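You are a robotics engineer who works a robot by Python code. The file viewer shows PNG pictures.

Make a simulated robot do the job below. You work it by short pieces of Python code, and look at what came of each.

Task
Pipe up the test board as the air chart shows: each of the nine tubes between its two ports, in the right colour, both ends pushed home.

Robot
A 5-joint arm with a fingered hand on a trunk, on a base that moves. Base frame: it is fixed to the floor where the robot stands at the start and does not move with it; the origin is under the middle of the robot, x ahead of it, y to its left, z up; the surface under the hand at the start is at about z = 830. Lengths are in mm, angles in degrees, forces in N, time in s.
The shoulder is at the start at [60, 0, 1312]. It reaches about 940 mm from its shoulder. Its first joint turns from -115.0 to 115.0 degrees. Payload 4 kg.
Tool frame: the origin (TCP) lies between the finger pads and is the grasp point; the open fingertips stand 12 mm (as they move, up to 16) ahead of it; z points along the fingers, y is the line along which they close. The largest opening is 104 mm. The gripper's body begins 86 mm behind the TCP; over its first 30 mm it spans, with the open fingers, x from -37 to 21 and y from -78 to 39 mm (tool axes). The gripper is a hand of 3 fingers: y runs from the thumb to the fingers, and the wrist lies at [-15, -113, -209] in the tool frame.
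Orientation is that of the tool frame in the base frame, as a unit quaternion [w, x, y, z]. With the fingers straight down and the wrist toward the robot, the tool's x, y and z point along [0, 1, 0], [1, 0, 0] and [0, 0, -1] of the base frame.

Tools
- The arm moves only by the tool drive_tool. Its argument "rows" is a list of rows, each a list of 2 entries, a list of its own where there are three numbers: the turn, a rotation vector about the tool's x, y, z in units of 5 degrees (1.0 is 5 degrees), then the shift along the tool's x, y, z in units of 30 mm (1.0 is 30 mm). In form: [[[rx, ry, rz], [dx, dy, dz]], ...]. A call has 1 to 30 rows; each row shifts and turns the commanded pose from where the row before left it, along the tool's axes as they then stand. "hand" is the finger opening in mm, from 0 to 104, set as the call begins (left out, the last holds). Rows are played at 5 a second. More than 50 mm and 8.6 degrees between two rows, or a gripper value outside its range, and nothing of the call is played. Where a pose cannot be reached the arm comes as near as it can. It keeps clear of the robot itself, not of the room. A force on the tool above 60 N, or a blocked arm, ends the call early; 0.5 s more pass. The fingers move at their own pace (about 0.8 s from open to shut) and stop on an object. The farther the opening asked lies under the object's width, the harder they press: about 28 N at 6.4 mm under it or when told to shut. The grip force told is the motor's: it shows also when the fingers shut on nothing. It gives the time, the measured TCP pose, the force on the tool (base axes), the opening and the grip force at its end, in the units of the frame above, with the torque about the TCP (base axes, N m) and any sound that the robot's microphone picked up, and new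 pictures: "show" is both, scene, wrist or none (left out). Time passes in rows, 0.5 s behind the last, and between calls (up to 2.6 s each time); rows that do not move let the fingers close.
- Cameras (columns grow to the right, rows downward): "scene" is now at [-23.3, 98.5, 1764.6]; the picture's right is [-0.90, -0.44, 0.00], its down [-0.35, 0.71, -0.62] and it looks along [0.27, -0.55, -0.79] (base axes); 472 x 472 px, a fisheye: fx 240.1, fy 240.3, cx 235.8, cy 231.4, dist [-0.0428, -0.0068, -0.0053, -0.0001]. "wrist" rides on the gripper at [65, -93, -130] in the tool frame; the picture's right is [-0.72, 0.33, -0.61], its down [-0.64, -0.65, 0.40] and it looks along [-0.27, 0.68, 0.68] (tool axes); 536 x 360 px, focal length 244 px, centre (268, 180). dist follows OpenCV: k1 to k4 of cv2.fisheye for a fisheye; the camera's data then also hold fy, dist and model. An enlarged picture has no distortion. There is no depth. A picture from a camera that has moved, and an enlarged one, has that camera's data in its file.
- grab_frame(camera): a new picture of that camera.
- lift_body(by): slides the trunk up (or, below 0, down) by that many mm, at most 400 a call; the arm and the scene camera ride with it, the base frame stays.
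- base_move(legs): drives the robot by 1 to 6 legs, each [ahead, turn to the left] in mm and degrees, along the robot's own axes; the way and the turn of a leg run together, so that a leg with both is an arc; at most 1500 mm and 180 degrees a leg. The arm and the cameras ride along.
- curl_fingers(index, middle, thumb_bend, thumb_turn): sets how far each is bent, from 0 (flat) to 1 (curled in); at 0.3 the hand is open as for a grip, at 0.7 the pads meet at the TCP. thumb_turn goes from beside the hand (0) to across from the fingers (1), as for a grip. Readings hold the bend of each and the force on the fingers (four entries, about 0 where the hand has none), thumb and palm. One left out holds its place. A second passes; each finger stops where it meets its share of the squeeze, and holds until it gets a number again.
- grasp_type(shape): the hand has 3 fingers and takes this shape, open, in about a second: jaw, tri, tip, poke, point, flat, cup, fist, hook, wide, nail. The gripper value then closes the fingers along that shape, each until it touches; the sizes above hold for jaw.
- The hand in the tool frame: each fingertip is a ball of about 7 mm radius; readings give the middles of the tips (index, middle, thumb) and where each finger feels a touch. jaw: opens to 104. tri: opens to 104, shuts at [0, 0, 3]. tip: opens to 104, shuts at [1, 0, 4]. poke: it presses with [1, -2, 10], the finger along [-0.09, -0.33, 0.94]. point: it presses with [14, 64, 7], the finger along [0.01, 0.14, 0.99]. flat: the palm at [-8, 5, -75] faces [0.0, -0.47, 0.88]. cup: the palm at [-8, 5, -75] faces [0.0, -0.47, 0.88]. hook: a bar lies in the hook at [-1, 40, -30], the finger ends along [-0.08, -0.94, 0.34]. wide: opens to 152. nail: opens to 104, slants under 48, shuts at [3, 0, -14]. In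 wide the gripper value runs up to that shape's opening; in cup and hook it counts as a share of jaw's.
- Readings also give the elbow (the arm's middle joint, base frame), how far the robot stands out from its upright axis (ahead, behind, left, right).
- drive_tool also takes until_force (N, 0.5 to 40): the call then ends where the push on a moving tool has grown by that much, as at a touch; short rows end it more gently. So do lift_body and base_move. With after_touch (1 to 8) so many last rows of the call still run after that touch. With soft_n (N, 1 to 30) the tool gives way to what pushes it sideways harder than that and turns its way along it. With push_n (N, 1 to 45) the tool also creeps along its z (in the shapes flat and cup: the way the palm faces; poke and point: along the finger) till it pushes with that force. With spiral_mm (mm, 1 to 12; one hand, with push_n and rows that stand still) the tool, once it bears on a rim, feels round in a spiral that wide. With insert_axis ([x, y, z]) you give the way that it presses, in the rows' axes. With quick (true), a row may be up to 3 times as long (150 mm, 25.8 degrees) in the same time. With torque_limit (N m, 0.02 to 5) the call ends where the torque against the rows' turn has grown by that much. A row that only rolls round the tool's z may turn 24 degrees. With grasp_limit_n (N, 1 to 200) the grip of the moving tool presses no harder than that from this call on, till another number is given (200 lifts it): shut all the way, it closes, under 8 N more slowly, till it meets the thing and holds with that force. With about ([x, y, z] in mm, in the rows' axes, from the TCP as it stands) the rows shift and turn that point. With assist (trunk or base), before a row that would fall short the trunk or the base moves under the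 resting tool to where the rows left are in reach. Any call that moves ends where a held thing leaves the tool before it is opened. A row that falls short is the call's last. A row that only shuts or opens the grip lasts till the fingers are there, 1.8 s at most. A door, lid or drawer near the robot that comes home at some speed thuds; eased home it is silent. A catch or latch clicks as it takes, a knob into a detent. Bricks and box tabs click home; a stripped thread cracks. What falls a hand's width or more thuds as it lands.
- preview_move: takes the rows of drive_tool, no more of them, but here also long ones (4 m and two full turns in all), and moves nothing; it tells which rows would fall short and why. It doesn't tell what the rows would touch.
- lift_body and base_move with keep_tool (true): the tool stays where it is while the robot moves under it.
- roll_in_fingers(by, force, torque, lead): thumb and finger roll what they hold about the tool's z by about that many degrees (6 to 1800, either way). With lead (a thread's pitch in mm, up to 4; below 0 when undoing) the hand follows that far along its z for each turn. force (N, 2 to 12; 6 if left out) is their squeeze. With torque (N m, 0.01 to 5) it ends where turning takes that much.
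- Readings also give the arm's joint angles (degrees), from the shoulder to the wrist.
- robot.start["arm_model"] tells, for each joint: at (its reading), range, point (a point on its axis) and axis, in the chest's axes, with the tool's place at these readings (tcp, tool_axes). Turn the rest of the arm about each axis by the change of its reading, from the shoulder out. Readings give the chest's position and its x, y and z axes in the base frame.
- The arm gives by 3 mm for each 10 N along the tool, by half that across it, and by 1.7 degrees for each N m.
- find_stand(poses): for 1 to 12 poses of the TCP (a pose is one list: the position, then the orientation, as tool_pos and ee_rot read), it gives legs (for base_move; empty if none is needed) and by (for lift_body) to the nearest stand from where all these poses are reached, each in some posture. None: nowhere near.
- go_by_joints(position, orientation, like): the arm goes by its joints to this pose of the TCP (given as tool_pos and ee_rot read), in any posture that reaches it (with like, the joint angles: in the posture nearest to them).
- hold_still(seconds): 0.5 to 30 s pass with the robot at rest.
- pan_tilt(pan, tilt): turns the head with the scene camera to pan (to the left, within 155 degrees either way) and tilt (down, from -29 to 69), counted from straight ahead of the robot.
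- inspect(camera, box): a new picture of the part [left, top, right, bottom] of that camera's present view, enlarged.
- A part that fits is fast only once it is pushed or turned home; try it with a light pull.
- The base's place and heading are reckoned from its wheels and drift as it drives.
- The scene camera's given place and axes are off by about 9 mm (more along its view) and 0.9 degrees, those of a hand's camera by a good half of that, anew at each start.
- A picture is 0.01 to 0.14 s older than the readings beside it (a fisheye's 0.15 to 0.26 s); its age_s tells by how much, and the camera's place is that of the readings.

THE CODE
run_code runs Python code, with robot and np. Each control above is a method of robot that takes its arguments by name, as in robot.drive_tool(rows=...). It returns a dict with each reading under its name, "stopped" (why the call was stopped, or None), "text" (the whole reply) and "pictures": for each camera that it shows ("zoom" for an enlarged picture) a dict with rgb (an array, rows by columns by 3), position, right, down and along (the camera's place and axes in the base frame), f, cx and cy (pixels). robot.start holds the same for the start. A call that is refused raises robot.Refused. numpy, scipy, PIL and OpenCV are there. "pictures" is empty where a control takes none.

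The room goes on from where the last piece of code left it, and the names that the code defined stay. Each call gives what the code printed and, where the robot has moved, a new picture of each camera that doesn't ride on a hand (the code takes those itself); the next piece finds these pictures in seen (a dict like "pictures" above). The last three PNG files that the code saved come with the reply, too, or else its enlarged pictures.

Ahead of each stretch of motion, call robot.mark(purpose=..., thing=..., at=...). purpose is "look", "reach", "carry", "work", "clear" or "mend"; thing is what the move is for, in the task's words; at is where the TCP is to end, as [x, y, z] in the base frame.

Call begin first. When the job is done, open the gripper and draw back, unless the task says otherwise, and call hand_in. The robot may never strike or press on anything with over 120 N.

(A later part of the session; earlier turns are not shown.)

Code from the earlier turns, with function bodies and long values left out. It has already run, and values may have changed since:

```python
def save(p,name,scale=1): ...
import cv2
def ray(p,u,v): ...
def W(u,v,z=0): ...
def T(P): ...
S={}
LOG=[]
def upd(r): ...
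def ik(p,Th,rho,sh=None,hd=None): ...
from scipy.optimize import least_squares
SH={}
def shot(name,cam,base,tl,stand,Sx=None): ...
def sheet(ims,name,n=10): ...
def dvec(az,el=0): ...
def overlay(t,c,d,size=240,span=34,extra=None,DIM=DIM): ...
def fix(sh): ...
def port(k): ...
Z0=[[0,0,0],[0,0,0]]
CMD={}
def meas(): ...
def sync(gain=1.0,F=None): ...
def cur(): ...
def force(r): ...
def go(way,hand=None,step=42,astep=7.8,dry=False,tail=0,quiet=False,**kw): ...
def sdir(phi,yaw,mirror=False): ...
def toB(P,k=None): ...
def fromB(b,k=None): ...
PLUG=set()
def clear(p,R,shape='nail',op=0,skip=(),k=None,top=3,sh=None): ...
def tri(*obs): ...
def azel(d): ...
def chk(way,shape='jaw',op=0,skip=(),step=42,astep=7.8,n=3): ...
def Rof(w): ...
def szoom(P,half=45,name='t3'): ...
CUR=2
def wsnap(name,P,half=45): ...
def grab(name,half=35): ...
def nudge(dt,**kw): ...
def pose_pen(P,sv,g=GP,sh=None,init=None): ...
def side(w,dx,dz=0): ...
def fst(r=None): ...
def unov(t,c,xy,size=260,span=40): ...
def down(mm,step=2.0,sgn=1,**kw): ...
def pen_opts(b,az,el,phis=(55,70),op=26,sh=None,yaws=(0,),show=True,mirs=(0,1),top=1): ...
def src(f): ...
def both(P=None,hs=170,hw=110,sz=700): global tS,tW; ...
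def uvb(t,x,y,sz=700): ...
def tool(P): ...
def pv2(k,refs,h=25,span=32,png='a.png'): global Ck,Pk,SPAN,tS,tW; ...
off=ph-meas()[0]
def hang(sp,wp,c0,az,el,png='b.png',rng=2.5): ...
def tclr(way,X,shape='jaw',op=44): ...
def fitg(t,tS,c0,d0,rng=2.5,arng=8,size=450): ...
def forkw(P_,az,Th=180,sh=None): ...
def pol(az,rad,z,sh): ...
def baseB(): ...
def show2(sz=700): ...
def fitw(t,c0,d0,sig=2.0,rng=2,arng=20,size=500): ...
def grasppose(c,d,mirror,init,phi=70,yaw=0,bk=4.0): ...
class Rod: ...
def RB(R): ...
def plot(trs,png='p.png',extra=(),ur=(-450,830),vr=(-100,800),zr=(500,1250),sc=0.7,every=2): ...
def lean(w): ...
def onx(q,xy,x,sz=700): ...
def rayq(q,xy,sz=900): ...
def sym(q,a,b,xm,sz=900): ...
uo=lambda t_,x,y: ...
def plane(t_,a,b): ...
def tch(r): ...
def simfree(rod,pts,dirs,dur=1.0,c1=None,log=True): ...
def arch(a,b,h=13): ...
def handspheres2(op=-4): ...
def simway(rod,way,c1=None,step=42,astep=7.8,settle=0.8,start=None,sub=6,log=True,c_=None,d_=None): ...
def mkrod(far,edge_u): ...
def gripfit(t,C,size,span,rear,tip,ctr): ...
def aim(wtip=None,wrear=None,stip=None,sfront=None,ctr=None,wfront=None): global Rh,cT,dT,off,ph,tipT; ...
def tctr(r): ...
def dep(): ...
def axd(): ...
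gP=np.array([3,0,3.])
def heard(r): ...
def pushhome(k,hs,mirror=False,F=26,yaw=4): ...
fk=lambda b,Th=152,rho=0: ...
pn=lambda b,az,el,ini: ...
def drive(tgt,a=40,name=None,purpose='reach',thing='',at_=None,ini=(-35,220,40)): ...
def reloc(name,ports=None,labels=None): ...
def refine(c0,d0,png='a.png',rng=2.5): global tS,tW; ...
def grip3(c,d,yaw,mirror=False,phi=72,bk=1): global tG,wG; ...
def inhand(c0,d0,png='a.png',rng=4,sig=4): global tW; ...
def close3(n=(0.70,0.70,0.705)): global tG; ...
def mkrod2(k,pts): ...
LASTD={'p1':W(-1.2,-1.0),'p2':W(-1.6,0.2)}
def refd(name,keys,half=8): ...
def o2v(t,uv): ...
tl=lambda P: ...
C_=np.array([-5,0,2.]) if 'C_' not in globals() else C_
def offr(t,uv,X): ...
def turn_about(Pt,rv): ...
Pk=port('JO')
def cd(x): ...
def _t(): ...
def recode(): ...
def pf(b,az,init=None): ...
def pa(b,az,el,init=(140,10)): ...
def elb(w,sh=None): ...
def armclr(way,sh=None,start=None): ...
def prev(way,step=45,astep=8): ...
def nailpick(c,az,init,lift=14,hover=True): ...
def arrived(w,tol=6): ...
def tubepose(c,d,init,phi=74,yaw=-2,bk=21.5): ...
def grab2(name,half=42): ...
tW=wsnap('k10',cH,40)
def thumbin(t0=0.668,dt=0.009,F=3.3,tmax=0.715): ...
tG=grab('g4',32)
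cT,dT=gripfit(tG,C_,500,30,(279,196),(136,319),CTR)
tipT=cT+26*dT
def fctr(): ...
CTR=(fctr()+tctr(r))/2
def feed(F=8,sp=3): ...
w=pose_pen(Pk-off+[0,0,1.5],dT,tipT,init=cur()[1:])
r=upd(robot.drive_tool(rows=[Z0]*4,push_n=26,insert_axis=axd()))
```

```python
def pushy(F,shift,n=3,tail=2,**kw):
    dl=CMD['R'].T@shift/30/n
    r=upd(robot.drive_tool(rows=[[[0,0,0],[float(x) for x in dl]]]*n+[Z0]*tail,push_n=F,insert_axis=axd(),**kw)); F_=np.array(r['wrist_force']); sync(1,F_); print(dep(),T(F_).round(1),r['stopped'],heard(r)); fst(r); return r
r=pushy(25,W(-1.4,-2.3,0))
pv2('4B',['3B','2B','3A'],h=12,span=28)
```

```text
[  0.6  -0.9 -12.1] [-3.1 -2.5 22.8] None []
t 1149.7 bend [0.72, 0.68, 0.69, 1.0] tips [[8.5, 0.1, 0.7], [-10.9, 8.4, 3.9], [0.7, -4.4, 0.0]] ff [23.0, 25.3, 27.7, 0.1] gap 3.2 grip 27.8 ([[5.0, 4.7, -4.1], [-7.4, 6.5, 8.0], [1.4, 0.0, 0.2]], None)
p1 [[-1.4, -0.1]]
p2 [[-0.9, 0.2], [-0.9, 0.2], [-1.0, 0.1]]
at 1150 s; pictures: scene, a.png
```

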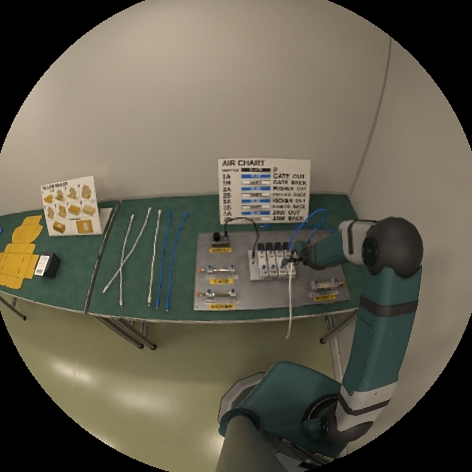

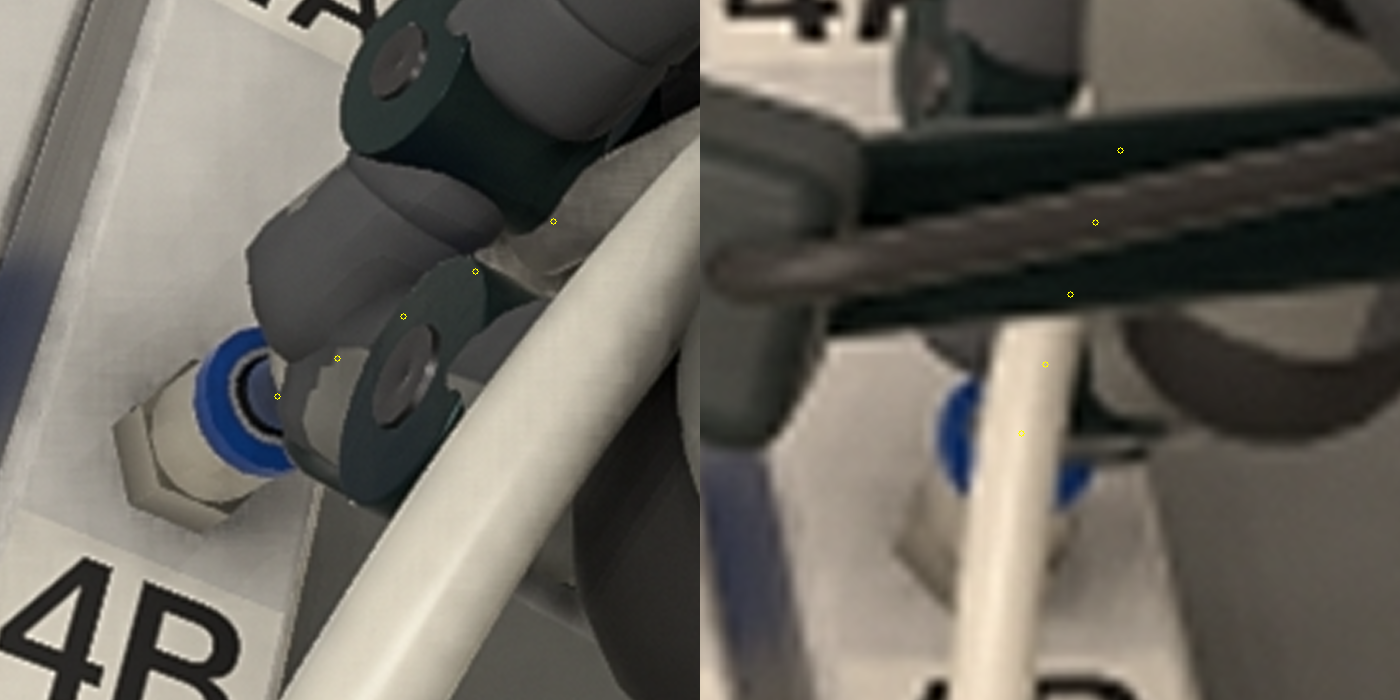

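```python
r=pushy(28,W(-2.0,-1.7,0),tail=3)
pv2('4B',['3B','2B','3A'],h=12,span=28)
```

```text
[  1.1  -2.5 -13.8] [ 1.2 -1.1 27.1] None []
t 1151.1 bend [0.72, 0.68, 0.69, 1.0] tips [[8.5, 0.1, 0.7], [-11.8, 9.9, 4.8], [0.7, -3.0, 0.3]] ff [23.1, 28.0, 27.3, 0.0] gap 3.4 grip 28.0 ([[5.7, 6.4, -5.3], [-6.4, 7.5, 8.1], [1.2, 0.8, -1.0]], None)
p1 [[-1.5, -0.2]]
p2 [[-0.9, 0.3], [-1.0, 0.2]]
at 1151 s; pictures: scene, a.png
```

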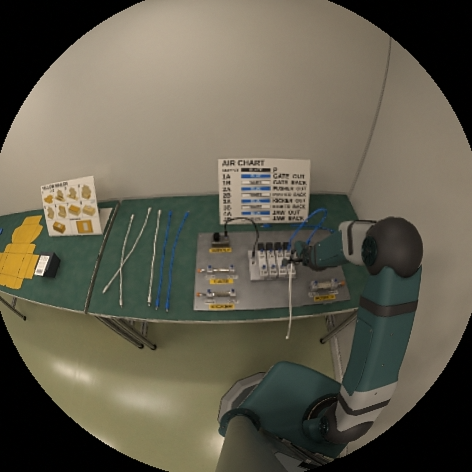

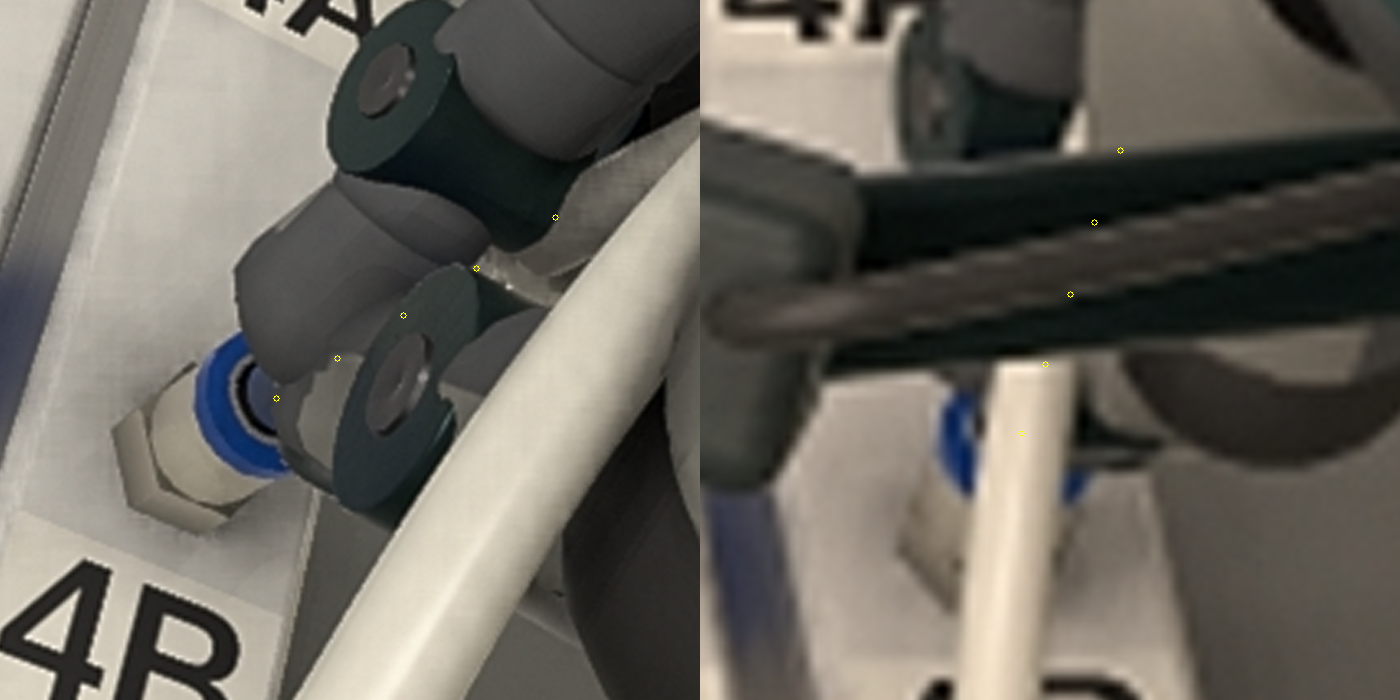

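```python
def toshoulder(k,hs=34,yaw=0,phi=74,unload=0):
    if unload: r=down(-unload,4,hand=22,grasp_limit_n=200); sync()
    w=pose_pen(Pk-off+[0,0,hs+8],sdir(phi,yaw),gP,init=cur()[1:]); print(np.round(w[1:]),clear(w[0],Rof(w),'jaw',100,skip=(k,)))
    r=go([w],hand=26,step=6,astep=5,quiet=True,grasp_limit_n=200,tail=0)
    r=upd(robot.grasp_type(shape='jaw')); return w
def press(F=26):
    r=upd(robot.drive_tool(rows=[Z0]*4,hand=0)); fst(r); z0=S['p'][2]
    r=upd(robot.drive_tool(rows=[Z0]*10,push_n=F,insert_axis=axd())); sync(1,np.array(r['wrist_force'])); fst(r)
    print('dz %.1f'%(S['p'][2]-z0),'F',T(np.array(r['wrist_force'])).round(1),heard(r),r['stopped']); return r
r=down(-8,4,grasp_limit_n=7); print(T(force(r)).round(1)); fst(r)
w=toshoulder('4B')
pv2('4B',['3B','2B','3A'],h=20,span=32)
```

```text
[ 3.1 -0.3 12.9]
t 1152.0 bend [0.71, 0.67, 0.72, 1.0] tips [[7.9, 2.1, 3.2], [-10.1, 10.6, 5.2], [1.7, -4.0, 0.1]] ff [25.1, 28.3, 6.9, 0.0] gap 2.3 grip 7.7 ([[4.8, 7.0, -2.9], [-6.8, 9.6, 9.3], [1.2, 1.5, 1.2]], None)
[140.  25.] [('index-4At', 17.6), ('index-4A', 19.2), ('index-solen', 48.3)]
p1 [[-0.9, 1.2]]
p2 [[-0.9, 0.2], [-0.9, 0.1], [-0.9, 0.1]]
at 1156 s; pictures: scene, a.png
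```

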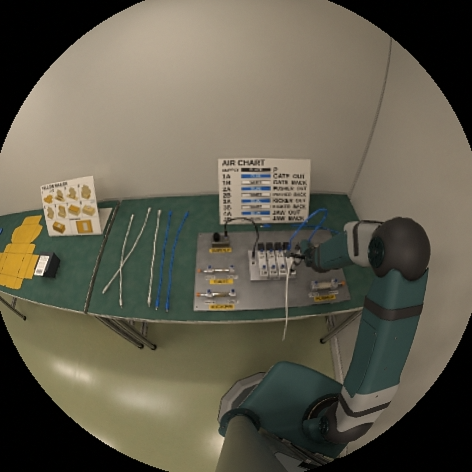

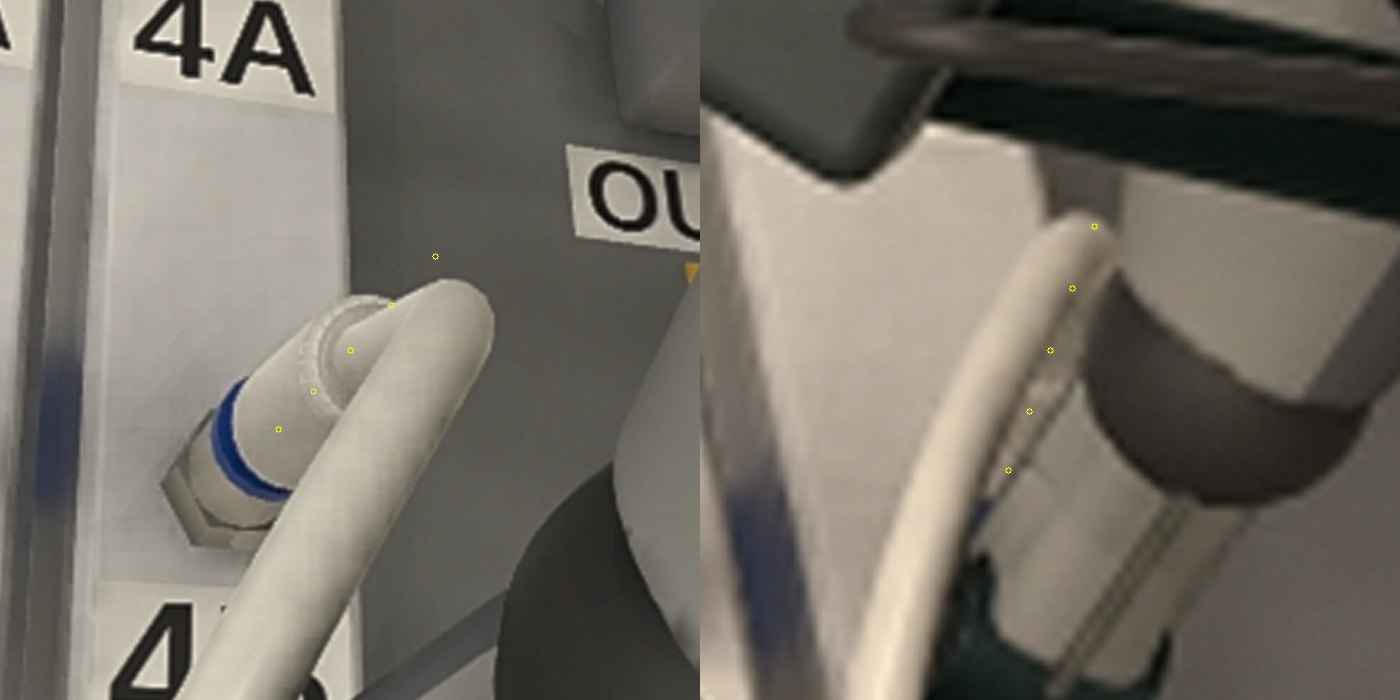

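```python
print([ (float(L['clock']),[k for k in L if 'hear' in k or 'sound' in k]) for L in LOG[-5:]])
c,d,sc,im=fitw(tW,Pk+[0,0,12.7],np.array([0,0,-1.]),sig=3,rng=2,arng=5); print(T(c-Pk).round(1),T(d).round(2),sc)
t_=wsnap('k10',Pk+[0,0,12],20); t_['position']=t_['position']-LASTD['p1']
sheet([overlay(t_,Pk+[0,0,12.7],np.array([0,0,-1.]),600,20),overlay(t_,Pk+[0,0,12.7],None,600,20)],'a.png',2)
```

```text
[(1149.7, []), (1151.1, []), (1152.0, []), (1153.6, []), (1154.7, [])]
[ 0.5 -1.4 12.5] [ 0.01  0.12 -0.99] 0.5955899760008334
at 1160 s; pictures: a.png
```

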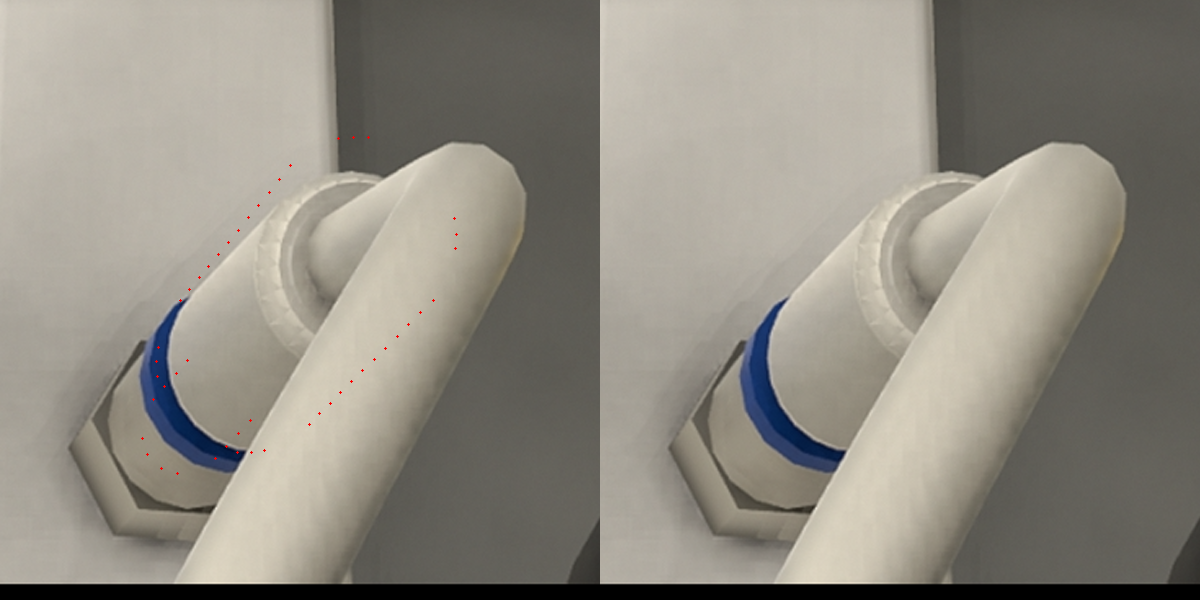

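```python
w=pose_pen(Pk-off+W(0,-2,38.5),sdir(74,0),gP,init=cur()[1:])
r=go([w],hand=26,step=3,quiet=True,tail=1)
r=upd(robot.drive_tool(rows=[Z0]*3,hand=0)); fst(r); z0=S['p'][2]
r=pushy(26,W(0,2,0),n=2,tail=8); print('dz',S['p'][2]-z0)
pv2('4B',['3B','2B','3A'],h=16,span=28)
```

```text
t 1165.6 bend [0.68, 0.71, 0.68, 1.0] tips [[6.4, 7.0, 4.7], [-10.9, 2.2, 2.9], [0.2, -10.5, 3.0]] ff [4.0, 0.0, 2.8, 0.0] gap 0.0 grip 5.5 ([[2.9, 4.8, 7.4], None, [-1.1, -6.1, 7.6]], None)
[-3.8  3.2 -5.8] [-0.  -1.4 24.9] None ['heard: snap']
t 1168.0 bend [0.67, 0.72, 0.68, 1.0] tips [[6.4, 7.0, 4.7], [-10.6, 0.7, 1.1], [-0.2, -10.8, 3.1]] ff [11.8, 0.3, 14.1, 0.1] gap 0.0 grip 4.9 ([[2.9, 4.4, 6.8], [-4.7, -0.6, 3.2], [-1.8, -5.3, 4.4]], None)
dz -9.399999999999977
p1 [[-0.9, 1.6]]
p2 [[-1.0, 0.2], [-0.9, 0.1], [-1.1, 0.1]]
at 1168 s; pictures: scene, a.png
```

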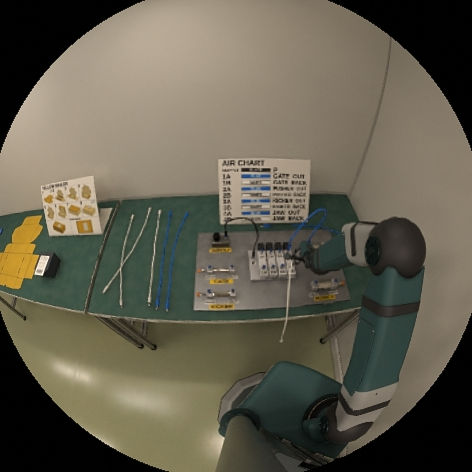

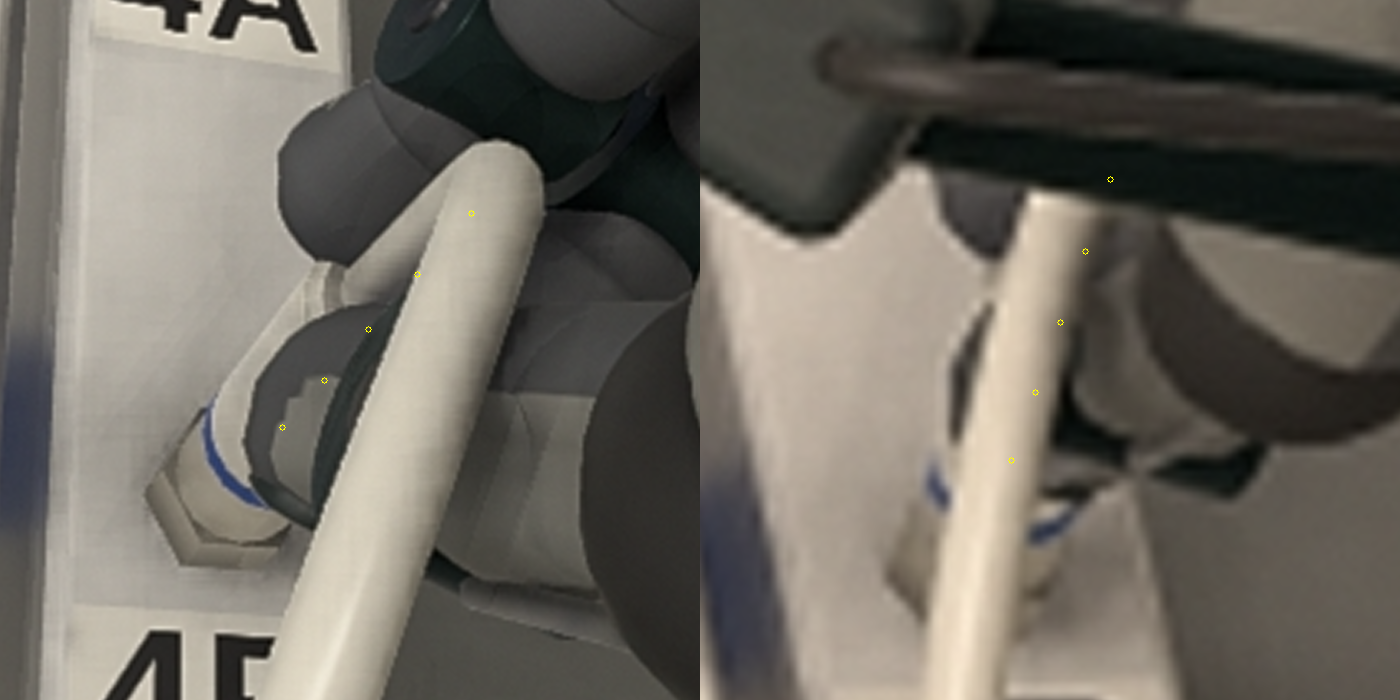

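```python
def pulltest(k,a=20):
    robot.mark(purpose='work',thing='tube at %s: light pull test'%k,at=[float(x) for x in S['p']+[0,0,8]])
    z0=S['p'][2]; r=down(-a,4,tail=1); print('pull dz %.1f'%(S['p'][2]-z0),T(force(r)).round(1),r['stopped'])
    if force(r)[2]>-3.5:
        r=down(-12,2,until_force=4); print('pull dz %.1f'%(S['p'][2]-z0),T(force(r)).round(1),r['stopped'])
    fst(r); t_=wsnap('p1',Pk+[0,0,15],26); return overlay(t_,Pk+[0,0,15],None,500,26)
im=pulltest('4B'); PLUG.add('4B')
robot.mark(purpose='clear',thing='white tube at 4B',at=[float(x) for x in fromB([450,250,970])])
r=upd(robot.drive_tool(rows=[Z0]*2,hand=36)); sync()
w0=cur(); way=[(side(w0,26)[0]+[0,0,8],w0[1],w0[2]),(side(w0,50)[0]+W(0,-30,28),w0[1]+2,w0[2]),(fromB([455,260,975]),150,20),(fromB([465,150,880]),155,15)]
chk(way,'jaw',36,skip=('4B',)); armclr(way)
r=go(way,step=36,astep=6)
both(fromB([340,140,690]),hs=110,hw=120,sz=700) if 0 else None
tS=szoom(fromB([340,140,720]),130,'k9'); w=robot.grab_frame(camera='wrist')['pictures']['wrist']; save(w,'w.png',1.5); sheet([im,cv2.resize(np.asarray(tS['rgb']),(500,500))],'a.png',2)
```

```text
pull dz 5.6 [ 0.1  0.6 -1.4] None
pull dz 12.7 [2.7 1.2 1.8] stopped in row 5: the force on the tool changed by as much as was asked; the commanded pose now lies on the row's line, as far along as the tool got
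t 1171.1 bend [0.71, 0.71, 0.72, 1.0] tips [[3.2, -0.9, 3.6], [-12.0, 0.8, 3.5], [-3.1, -4.2, 2.1]] ff [0.0, 0.1, 0.0, 0.1] gap 0.0 grip 17.1 ('', "stopped in row 5: the force on the tool changed by as much as was asked; the commanded pose now lies on the row's line, as far along as the tool got")
9 rows; least [(42.1, 'index-table', 8), (42.7, 'index-4A', 0), (52.8, 'index-table', 7)] IK bad [] q end [-17.  34. 145. -24.  15.]
arm clearance [(240, [465.0, 150.0, 880.0]), (242, [376.0, 402.0, 944.0])]
t 1176.7 uvz [478.6 119.9 881. ] Th 156.2 rho 14.9 off -0.09 F [ 0.4 -0.2 -0.4] gap 35.3 grip 0.0 sh [ 352. -184. 1201.] hd 46.3 q [-17.   33.3 145.9 -23.1  14.8] None
  err [ -6.4 -10.    1.6] 1.18 deg ff [0. 0. 0. 0. 0. 0.]
at 1177 s; pictures: scene, w.png, a.png
```

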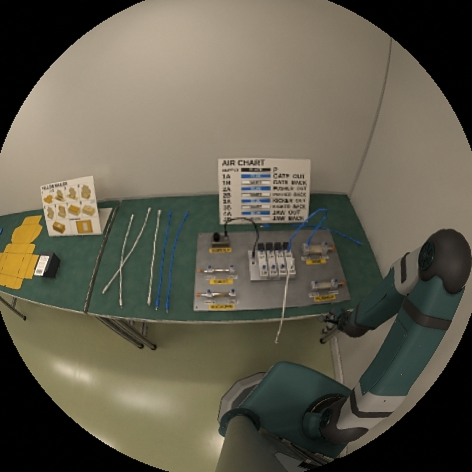

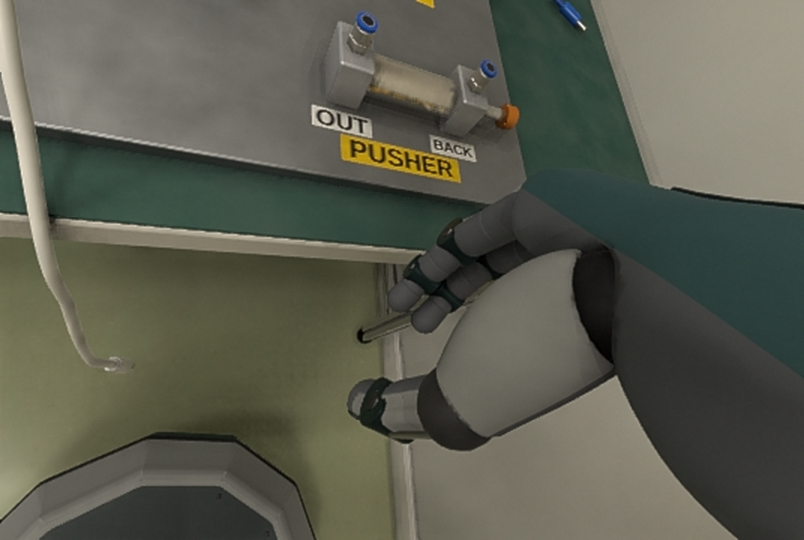

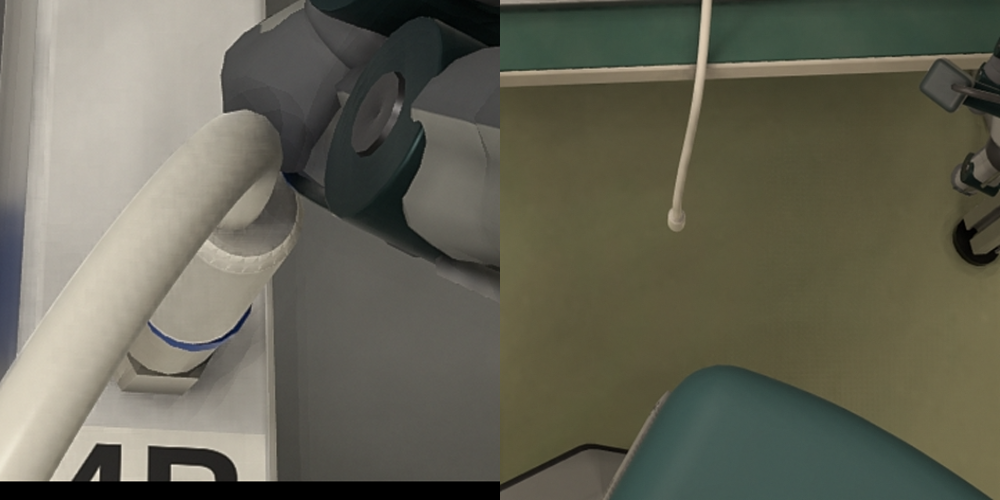

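```python
w=robot.grab_frame(camera='wrist')['pictures']['wrist']; shot('k10','wrist',w,[],CUR); Wp=fix(SH['k10'])['base']
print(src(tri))
def tri2(t1,uv1,t2,uv2):
    A=np.zeros((3,3)); b=np.zeros(3)
    for t_,uv in ((t1,uv1),(t2,uv2)):
        d=ray(t_,*uv); M=np.eye(3)-np.outer(d,d); A+=M; b+=M@t_['position']
    return np.linalg.solve(A,b)
c0=tri2(tS,uvb(tS,177,219,500),Wp,(117/1.5,366/1.5)); print(toB(c0).round(1))
tS=szoom(c0,50,'k9'); tW=wsnap('k10',c0+[0,0,20],70); show2()
```

```text
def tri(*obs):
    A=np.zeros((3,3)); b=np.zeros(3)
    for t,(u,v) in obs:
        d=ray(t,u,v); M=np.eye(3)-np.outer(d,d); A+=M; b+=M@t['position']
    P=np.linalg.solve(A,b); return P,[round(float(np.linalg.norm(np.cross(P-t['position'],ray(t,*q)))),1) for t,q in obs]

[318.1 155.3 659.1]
at 1177 s; pictures: a.png
```

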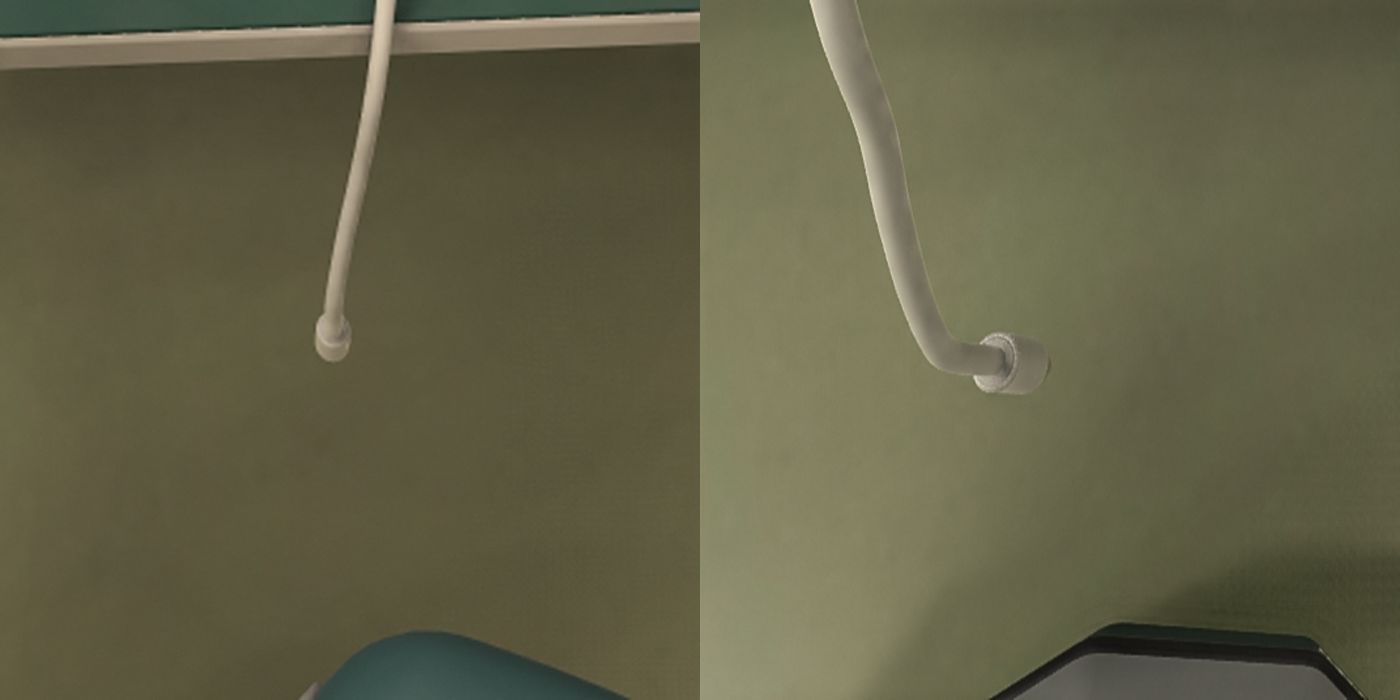

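```python
cH,dH=hang([None,(332,346),(333,329)],[(1040,366),(1024,365),(996,362)],toB(c0),0,-85,rng=1.5)
GG=np.array([0.2,0.8,3.8])
pen_opts(toB(cH),*azel(dH),phis=(74,),yaws=(0,8,-8),op=30,show=2,mirs=(0,),top=2);
# tube points above the sleeve
for a,b in (((340,275),(925,335)),((357,200),(890,230)),((372,110),(860,90))): 
    P_=tri2(tS,uvb(tS,*a),tW,uvb(tW,b[0]-700,b[1])); print(toB(P_).round())
```

```text
B [318.4 156.2 654.1] az,el [ 10. -83.] tip [321.6 157.  628.3] cost 1.5
B [318.3 155.8 653.9] az,el [ 17.2 -82.7] scores [np.float64(0.52), np.float64(0.43)]
phi 74 yaw 0 N Th,rho [ 218. -143.] y [-111.   -4.] z [-10. -68.] [ -52.   85.   83.   51. -143.] [('wrist-table', -65.0), ('wrist-board', -46.8)]
phi 74 yaw 0 N Th,rho [138.  15.] y [77.  4.] z [146. -80.] [-42.  87. 123. -72.  15.] [('palm-table', 27.3), ('palm-board', 89.8)]
phi 74 yaw 8 N Th,rho [ 211. -136.] y [-116.  -13.] z [  4. -65.] [ -52.   82.   90.   39. -136.] [('wrist-table', -51.7), ('wrist-board', -33.3)]
phi 74 yaw 8 N Th,rho [146.  18.] y [74. -4.] z [-173.  -79.] [-42.  83. 123. -60.  18.] [('palm-table', 15.6), ('palm-board', 79.7)]
phi 74 yaw 8 N Th,rho [506.  18.] y [74. -4.] z [-173.  -79.] [-42.  83. 123. 300.  18.] [('palm-table', 15.6), ('palm-board', 79.7)]
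phi 74 yaw -8 N Th,rho [ 226. -148.] y [-107.    4.] z [-27. -68.] [ -51.   89.   74.   63. -148.] [('wrist-table', -68.9), ('wrist-board', -49.8)]
phi 74 yaw -8 N Th,rho [131.  12.] y [79. 12.] z [119. -75.] [-43.  92. 122. -84.  12.] [('palm-table', 38.5), ('palm-board', 102.3)]
[312. 158. 721.]
[314. 170. 761.]
[316. 185. 795.]
at 1177 s; pictures: b.png
```

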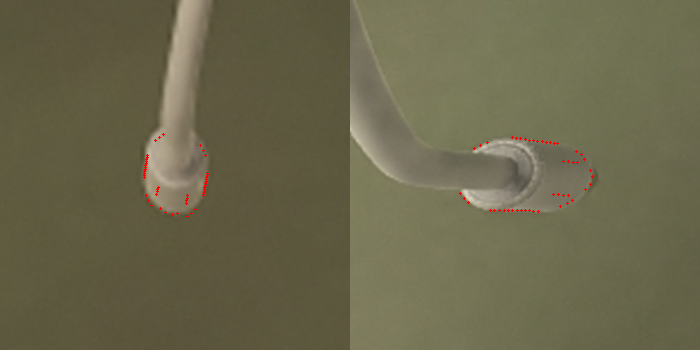

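```python
def poly(c,d,pts):
    b=toB(c); t_=T(d); P_=np.array([b+t_*26,b-t_*13]+[np.array(p,float) for p in pts]); out=[]
    for a,b_ in zip(P_[:-1],P_[1:]): out+=[a+(b_-a)*s for s in np.linspace(0,1,max(2,int(np.linalg.norm(b_-a)/5)),endpoint=False)]
    return fromB(np.array(out))
XH=poly(cH,dH,[(312,158,721),(314,170,761),(316,185,795),(320,207,836),(330,260,870)])
wG=grasppose(cH,dH,False,(133,12),phi=74,yaw=-6,bk=1); print(np.round(wG[1:]),ik(*wG).round(),clear(wG[0],Rof(wG),'jaw',34))
way=[(fromB([450,140,760]),142,14),(side(wG,80)[0]+[0,0,15],wG[1]+2,wG[2]),side(wG,36)]
chk(way,'jaw',32); tclr(way+[wG],XH,op=32); armclr(way); assert prev(way+[wG])
robot.mark(purpose='reach',thing='white tube, second end',at=[float(x) for x in wG[0]])
r=upd(robot.grasp_type(shape='tri'))
r=go(way,hand=32,step=40)
c,d=refine(cH,dH,rng=3.5); print(tool(c).round(1))
```

```text
[133.  13.] [-42.  91. 123. -81.  13.] [('palm-table', 37.7), ('palm-board', 100.9), ('middle-PO', 154.0)]
8 rows; least [(20.7, 'index-table', 2), (22.3, 'index-table', 1), (24.5, 'index-table', 3)] IK bad [] q end [-36.  93. 122. -82.  13.]
tube clearance [(-4.4, 'palm', 22), (2.9, 'palm', 21), (17.5, 'palm', 20)] of 23
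arm clearance [(122, [354.0, 150.0, 653.0]), (123, [360.0, 149.0, 654.0])]
9 every row is in reach
t 1179.9 uvz [375.1 126.6 652.7] Th 133.2 rho 12.4 off 0.23 F [-0.1 -0.2 -0.5] gap 30.8 grip 0.0 sh [ 353. -183. 1200.] hd 46.3 q [-35.7  92.9 122.8 -82.5  12.6] None
  err [ 0.2 -8.7 -0.1] 0.72 deg ff [0.  0.1 0.  0.  0.  0. ] 
wrist [-1.5  1.3  0.7] [ 20. -82.] 0.73 scene [0.5 0.9 0.3] [  3. -83.] 0.49
[40.5  5.8  5.3]
at 1180 s; pictures: scene, a.png
```

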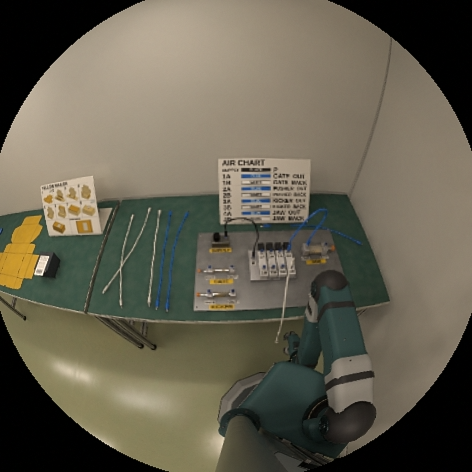

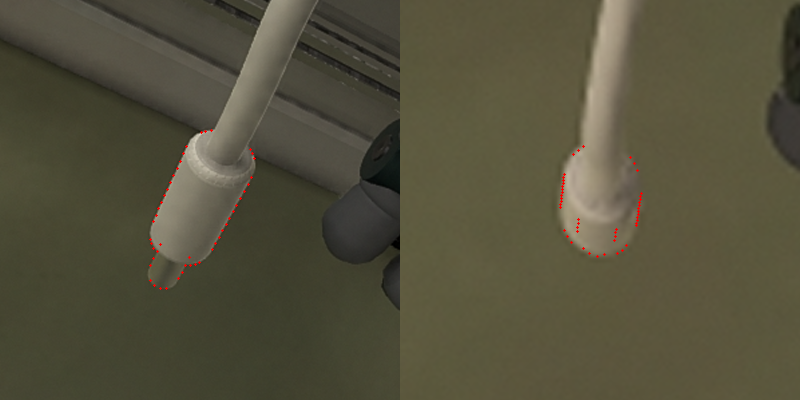

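```python
sync(); cH=c; dH=dvec(15,-82.5)
def tgrip(c,d,phi=74,yaw=-3,bk=1,XH=None,hand=24):
    global wG,tG,CTR
    wG=grasppose(c,d,False,cur()[1:],phi=phi,yaw=yaw,bk=bk); print(np.round(wG[1:]),clear(wG[0],Rof(wG),'jaw',hand,top=1))
    if XH is not None: tclr([wG],XH,op=hand)
    r=go([wG],step=16,hand=hand,quiet=True,grasp_limit_n=7); print('aim',tool(c).round(1)); a=grab('g2',36)
    r=upd(robot.drive_tool(rows=[Z0]*4,hand=0,grasp_limit_n=7)); tch(r)
    r=upd(robot.hold_still(seconds=0.6)); tch(r); tG=grab('g4',32)
    sheet([overlay(a,tool(c),meas()[1].T@d,600,30),overlay(tG,C_,None,600,30)],'a.png',2); return r
r=tgrip(cH,dH,phi=70,yaw=-3,bk=0,XH=XH)
```

```text
[134.  19.] [('palm-table', 35.8)]
tube clearance [(1.7, 'palm', 3), (6.7, 'palm', 2), (15.8, 'index', 1)] of 4
aim [-1.9  1.4  4.2]
t 1182.9 bend [0.71, 0.67, 0.68, 1.0] tips [[8.6, 2.8, 3.1], [-9.1, 10.4, 3.9], [1.6, -10.6, 3.0]] ff [0.0, 4.4, 5.1, 0.0] gap 3.1 grip 6.7 ([None, [-6.9, 4.7, 4.0], [0.2, -5.1, 3.4]], None)
t 1183.5 bend [0.71, 0.68, 0.67, 1.0] tips [[8.5, 1.9, 2.7], [-9.1, 10.4, 3.9], [0.8, -10.1, 2.2]] ff [0.0, 5.5, 6.5, 0.0] gap 3.8 grip 7.2 ([None, [-6.5, 4.7, 4.3], [-0.2, -4.8, 2.9]], None)
at 1184 s; pictures: scene, a.png
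```

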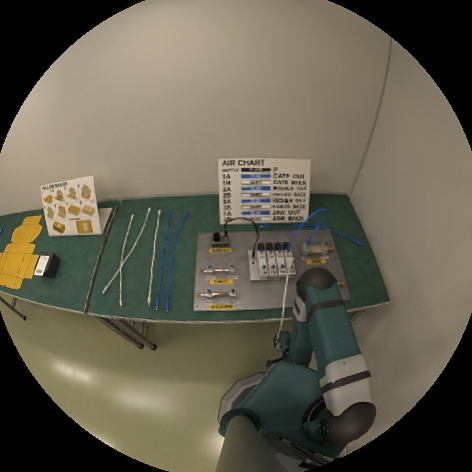

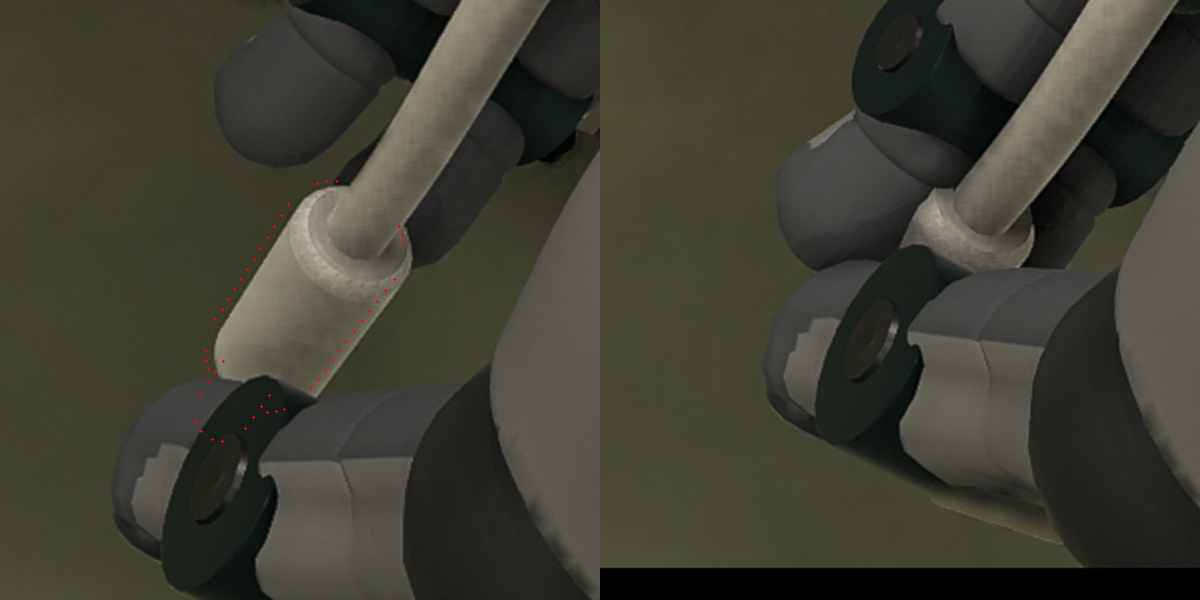

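```python
r=nudge([-4.3,0,0],quiet=True,hand=22,tail=2); a=grab('g2',36); cV=np.array([0.8,1.2,4.2]); dV=sdir(70,-3)
def tshut():
    global tG
    r=upd(robot.drive_tool(rows=[Z0]*4,hand=0,grasp_limit_n=7)); tch(r)
    r=upd(robot.hold_still(seconds=0.6)); tch(r); tG=grab('g4',32); return r
r=tshut(); sheet([overlay(a,cV,dV,600,30),overlay(tG,C_,None,600,30)],'a.png',2)
```

```text
t 1186.2 bend [0.69, 0.68, 0.68, 1.0] tips [[9.5, 8.6, 3.7], [-8.7, 9.6, 4.3], [-0.1, -10.7, 2.7]] ff [1.6, 2.6, 4.3, 0.0] gap 5.2 grip 5.4 ([[5.6, 5.2, 1.7], [-4.4, 5.6, 5.3], [-0.1, -4.0, 2.9]], None)
   axis pts [[1.7, 1.8, -0.3], [-0.4, 1.8, 6.2], [-0.1, 1.6, 3.1]]
t 1186.8 bend [0.69, 0.68, 0.68, 1.0] tips [[8.6, 7.9, 3.7], [-9.6, 9.3, 3.8], [-0.1, -10.7, 2.7]] ff [2.4, 3.3, 5.1, 0.0] gap 5.1 grip 6.5 ([[5.0, 5.2, 1.7], [-5.4, 6.6, 5.1], [-1.2, -3.9, 3.5]], None)
   axis pts [[0.9, 2.1, -0.6], [-0.8, 3.7, 6.5], [-2.1, 1.6, 4.1]]
at 1187 s; pictures: scene, a.png
```

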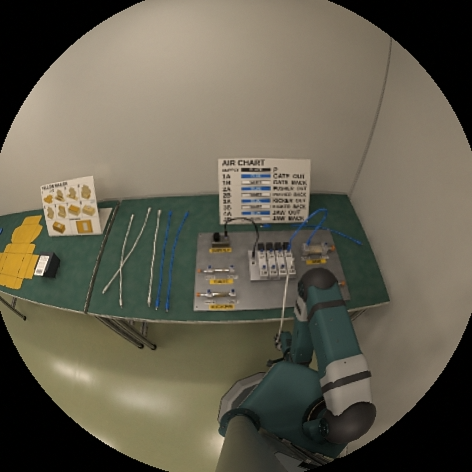

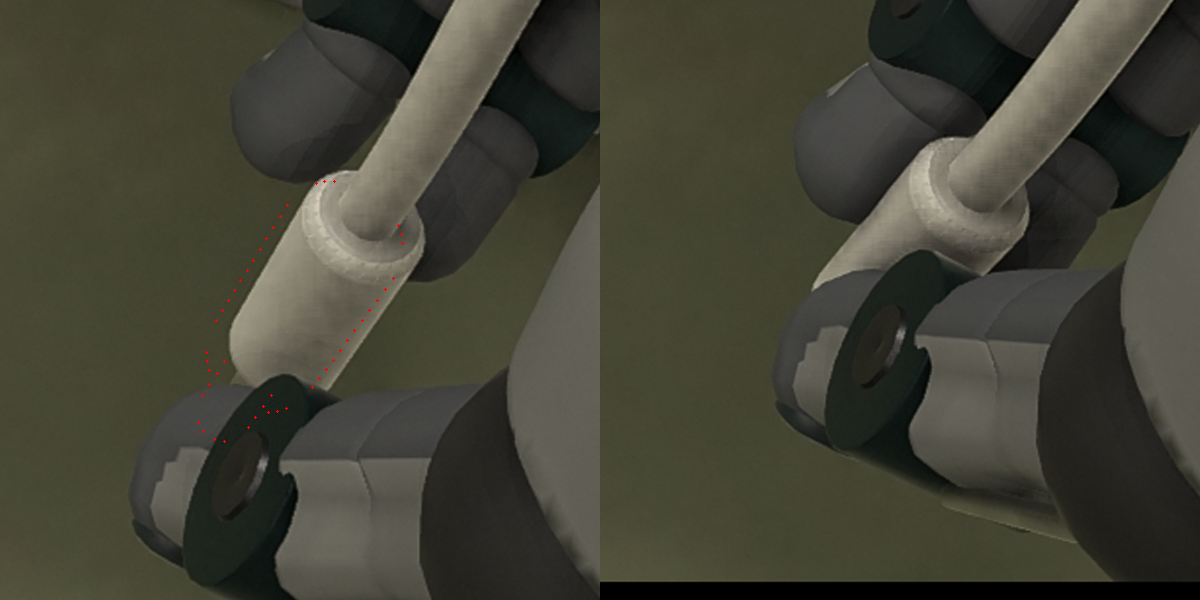

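```python
def gfit(t,C,size,span,rear=None,tip=None,edge=None,ctr=None,verbose=True):
    ctr=CTR if ctr is None else ctr; o=t['position']; U=lambda uv: ray(t,*unov(t,C,uv,size,span))
    def off_(uv,P): d=U(uv); v=P-o; return v-d*(v@d)
    def cd(x): d=np.r_[x[3:5],1]; return x[:3],d/np.linalg.norm(d)
    if edge is not None:
        n=np.cross(U(edge[0]),U(edge[1])); n/=np.linalg.norm(n); n*=np.sign((ctr-o)@n)
    def f(x):
        c,d=cd(x); v=ctr-c; r=[(v-d*(v@d))/0.6,[(v@d)/8],(d-dT)/0.3]
        if rear is not None: r.append(off_(rear,c-12.7*d)/0.6)
        if tip is not None: r.append(off_(tip,c+26*d)/0.4)
        if edge is not None: r.append([((c+s*d-o)@n-6)/0.3 for s in (-10,10)])
        return np.concatenate(r)
    q=least_squares(f,np.r_[ctr,dT[:2]]); c,d=cd(q.x); print('c',c.round(1),'d',d.round(2),'tip',(c+26*d).round(1),'cost %.1f'%q.cost); return c,d
CTR=(fctr()+tctr(r))/2; dT=sdir(73,-3)
cT,dT=gfit(tG,C_,600,30,rear=(371,196),edge=((313,166),(217,280))); tipT=cT+26*dT
wI=pose_pen(port('JB')+[0,0,16],dT,tipT,init=(135,15)); print(np.round(wI[1:]),ik(*wI).round(),clear(wI[0],Rof(wI),'jaw',0))
way=[(fromB([400,135,690]),138,17),(fromB([500,135,830]),152,15),(fromB([545,185,950]),150,15),(fromB([560,320,1005]),143,15),(fromB([555,440,990]),wI[1]+2,wI[2]),(wI[0]+W(3,-5,14),wI[1],wI[2]),wI]
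chk(way); armclr(way); assert prev(way)
robot.mark(purpose='carry',thing='white tube end to JAW BACK',at=[float(x) for x in wI[0]])
r=go(way,step=36,tail=2); tch(r)
t1=szoom(fromB([460,420,950]),200,'k9'); save(t1,'b.png',1.4)
if not r['stopped']: pv2('JB',['JB'],h=22,span=36)
```

```text
c [-0.   2.   3.3] d [-0.26 -0.08  0.96] tip [-6.7 -0.  28.4] cost 1.0
[136.  22.] [-22.  52.  89.  -5.  22.] [('middle-JB', 35.4), ('middle-jaw', 53.4), ('thumb-JOt', 64.6)]
19 rows; least [(35.4, 'middle-JB', 18), (39.9, 'index-table', 5), (40.2, 'palm-table', 0)] IK bad [] q end [-22.  52.  89.  -5.  22.]
arm clearance [(119, [320.0, 154.0, 657.0]), (123, [332.0, 152.0, 662.0])]
18 every row is in reach
t 1191.9 uvz [580.3 466.6 940.1] Th 136.4 rho 22.2 off -0.07 F [-0.2  1.  -0.8] gap 4.6 grip 6.8 sh [ 353. -183. 1200.] hd 46.3 q [-22.1  52.2  88.3  -4.2  22.1] None
  err [-0.6  1.1  1. ] 0.27 deg ff [3.4 3.6 0.  0.  4.8 0. ] [[4.1, 5.4, 3.2], [-4.8, 6.4, 3.4], [-1.2, -3.4, 2.4]]
t 1191.9 bend [0.7, 0.68, 0.68, 1.0] tips [[8.6, 7.9, 3.7], [-9.6, 9.3, 3.8], [-0.1, -8.7, 1.4]] ff [3.4, 3.6, 4.8, 0.0] gap 4.6 grip 6.8 ([[4.1, 5.4, 3.2], [-4.8, 6.4, 3.4], [-1.2, -3.4, 2.4]], None)
   axis pts [[-0.8, 2.7, 2.7], [-0.0, 3.5, 3.0], [-2.3, 2.0, 3.4]]
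p1 [[-2.8, -1.0]]
p2 [[-1.4, 0.5]]
at 1192 s; pictures: scene, b.png, a.png
```

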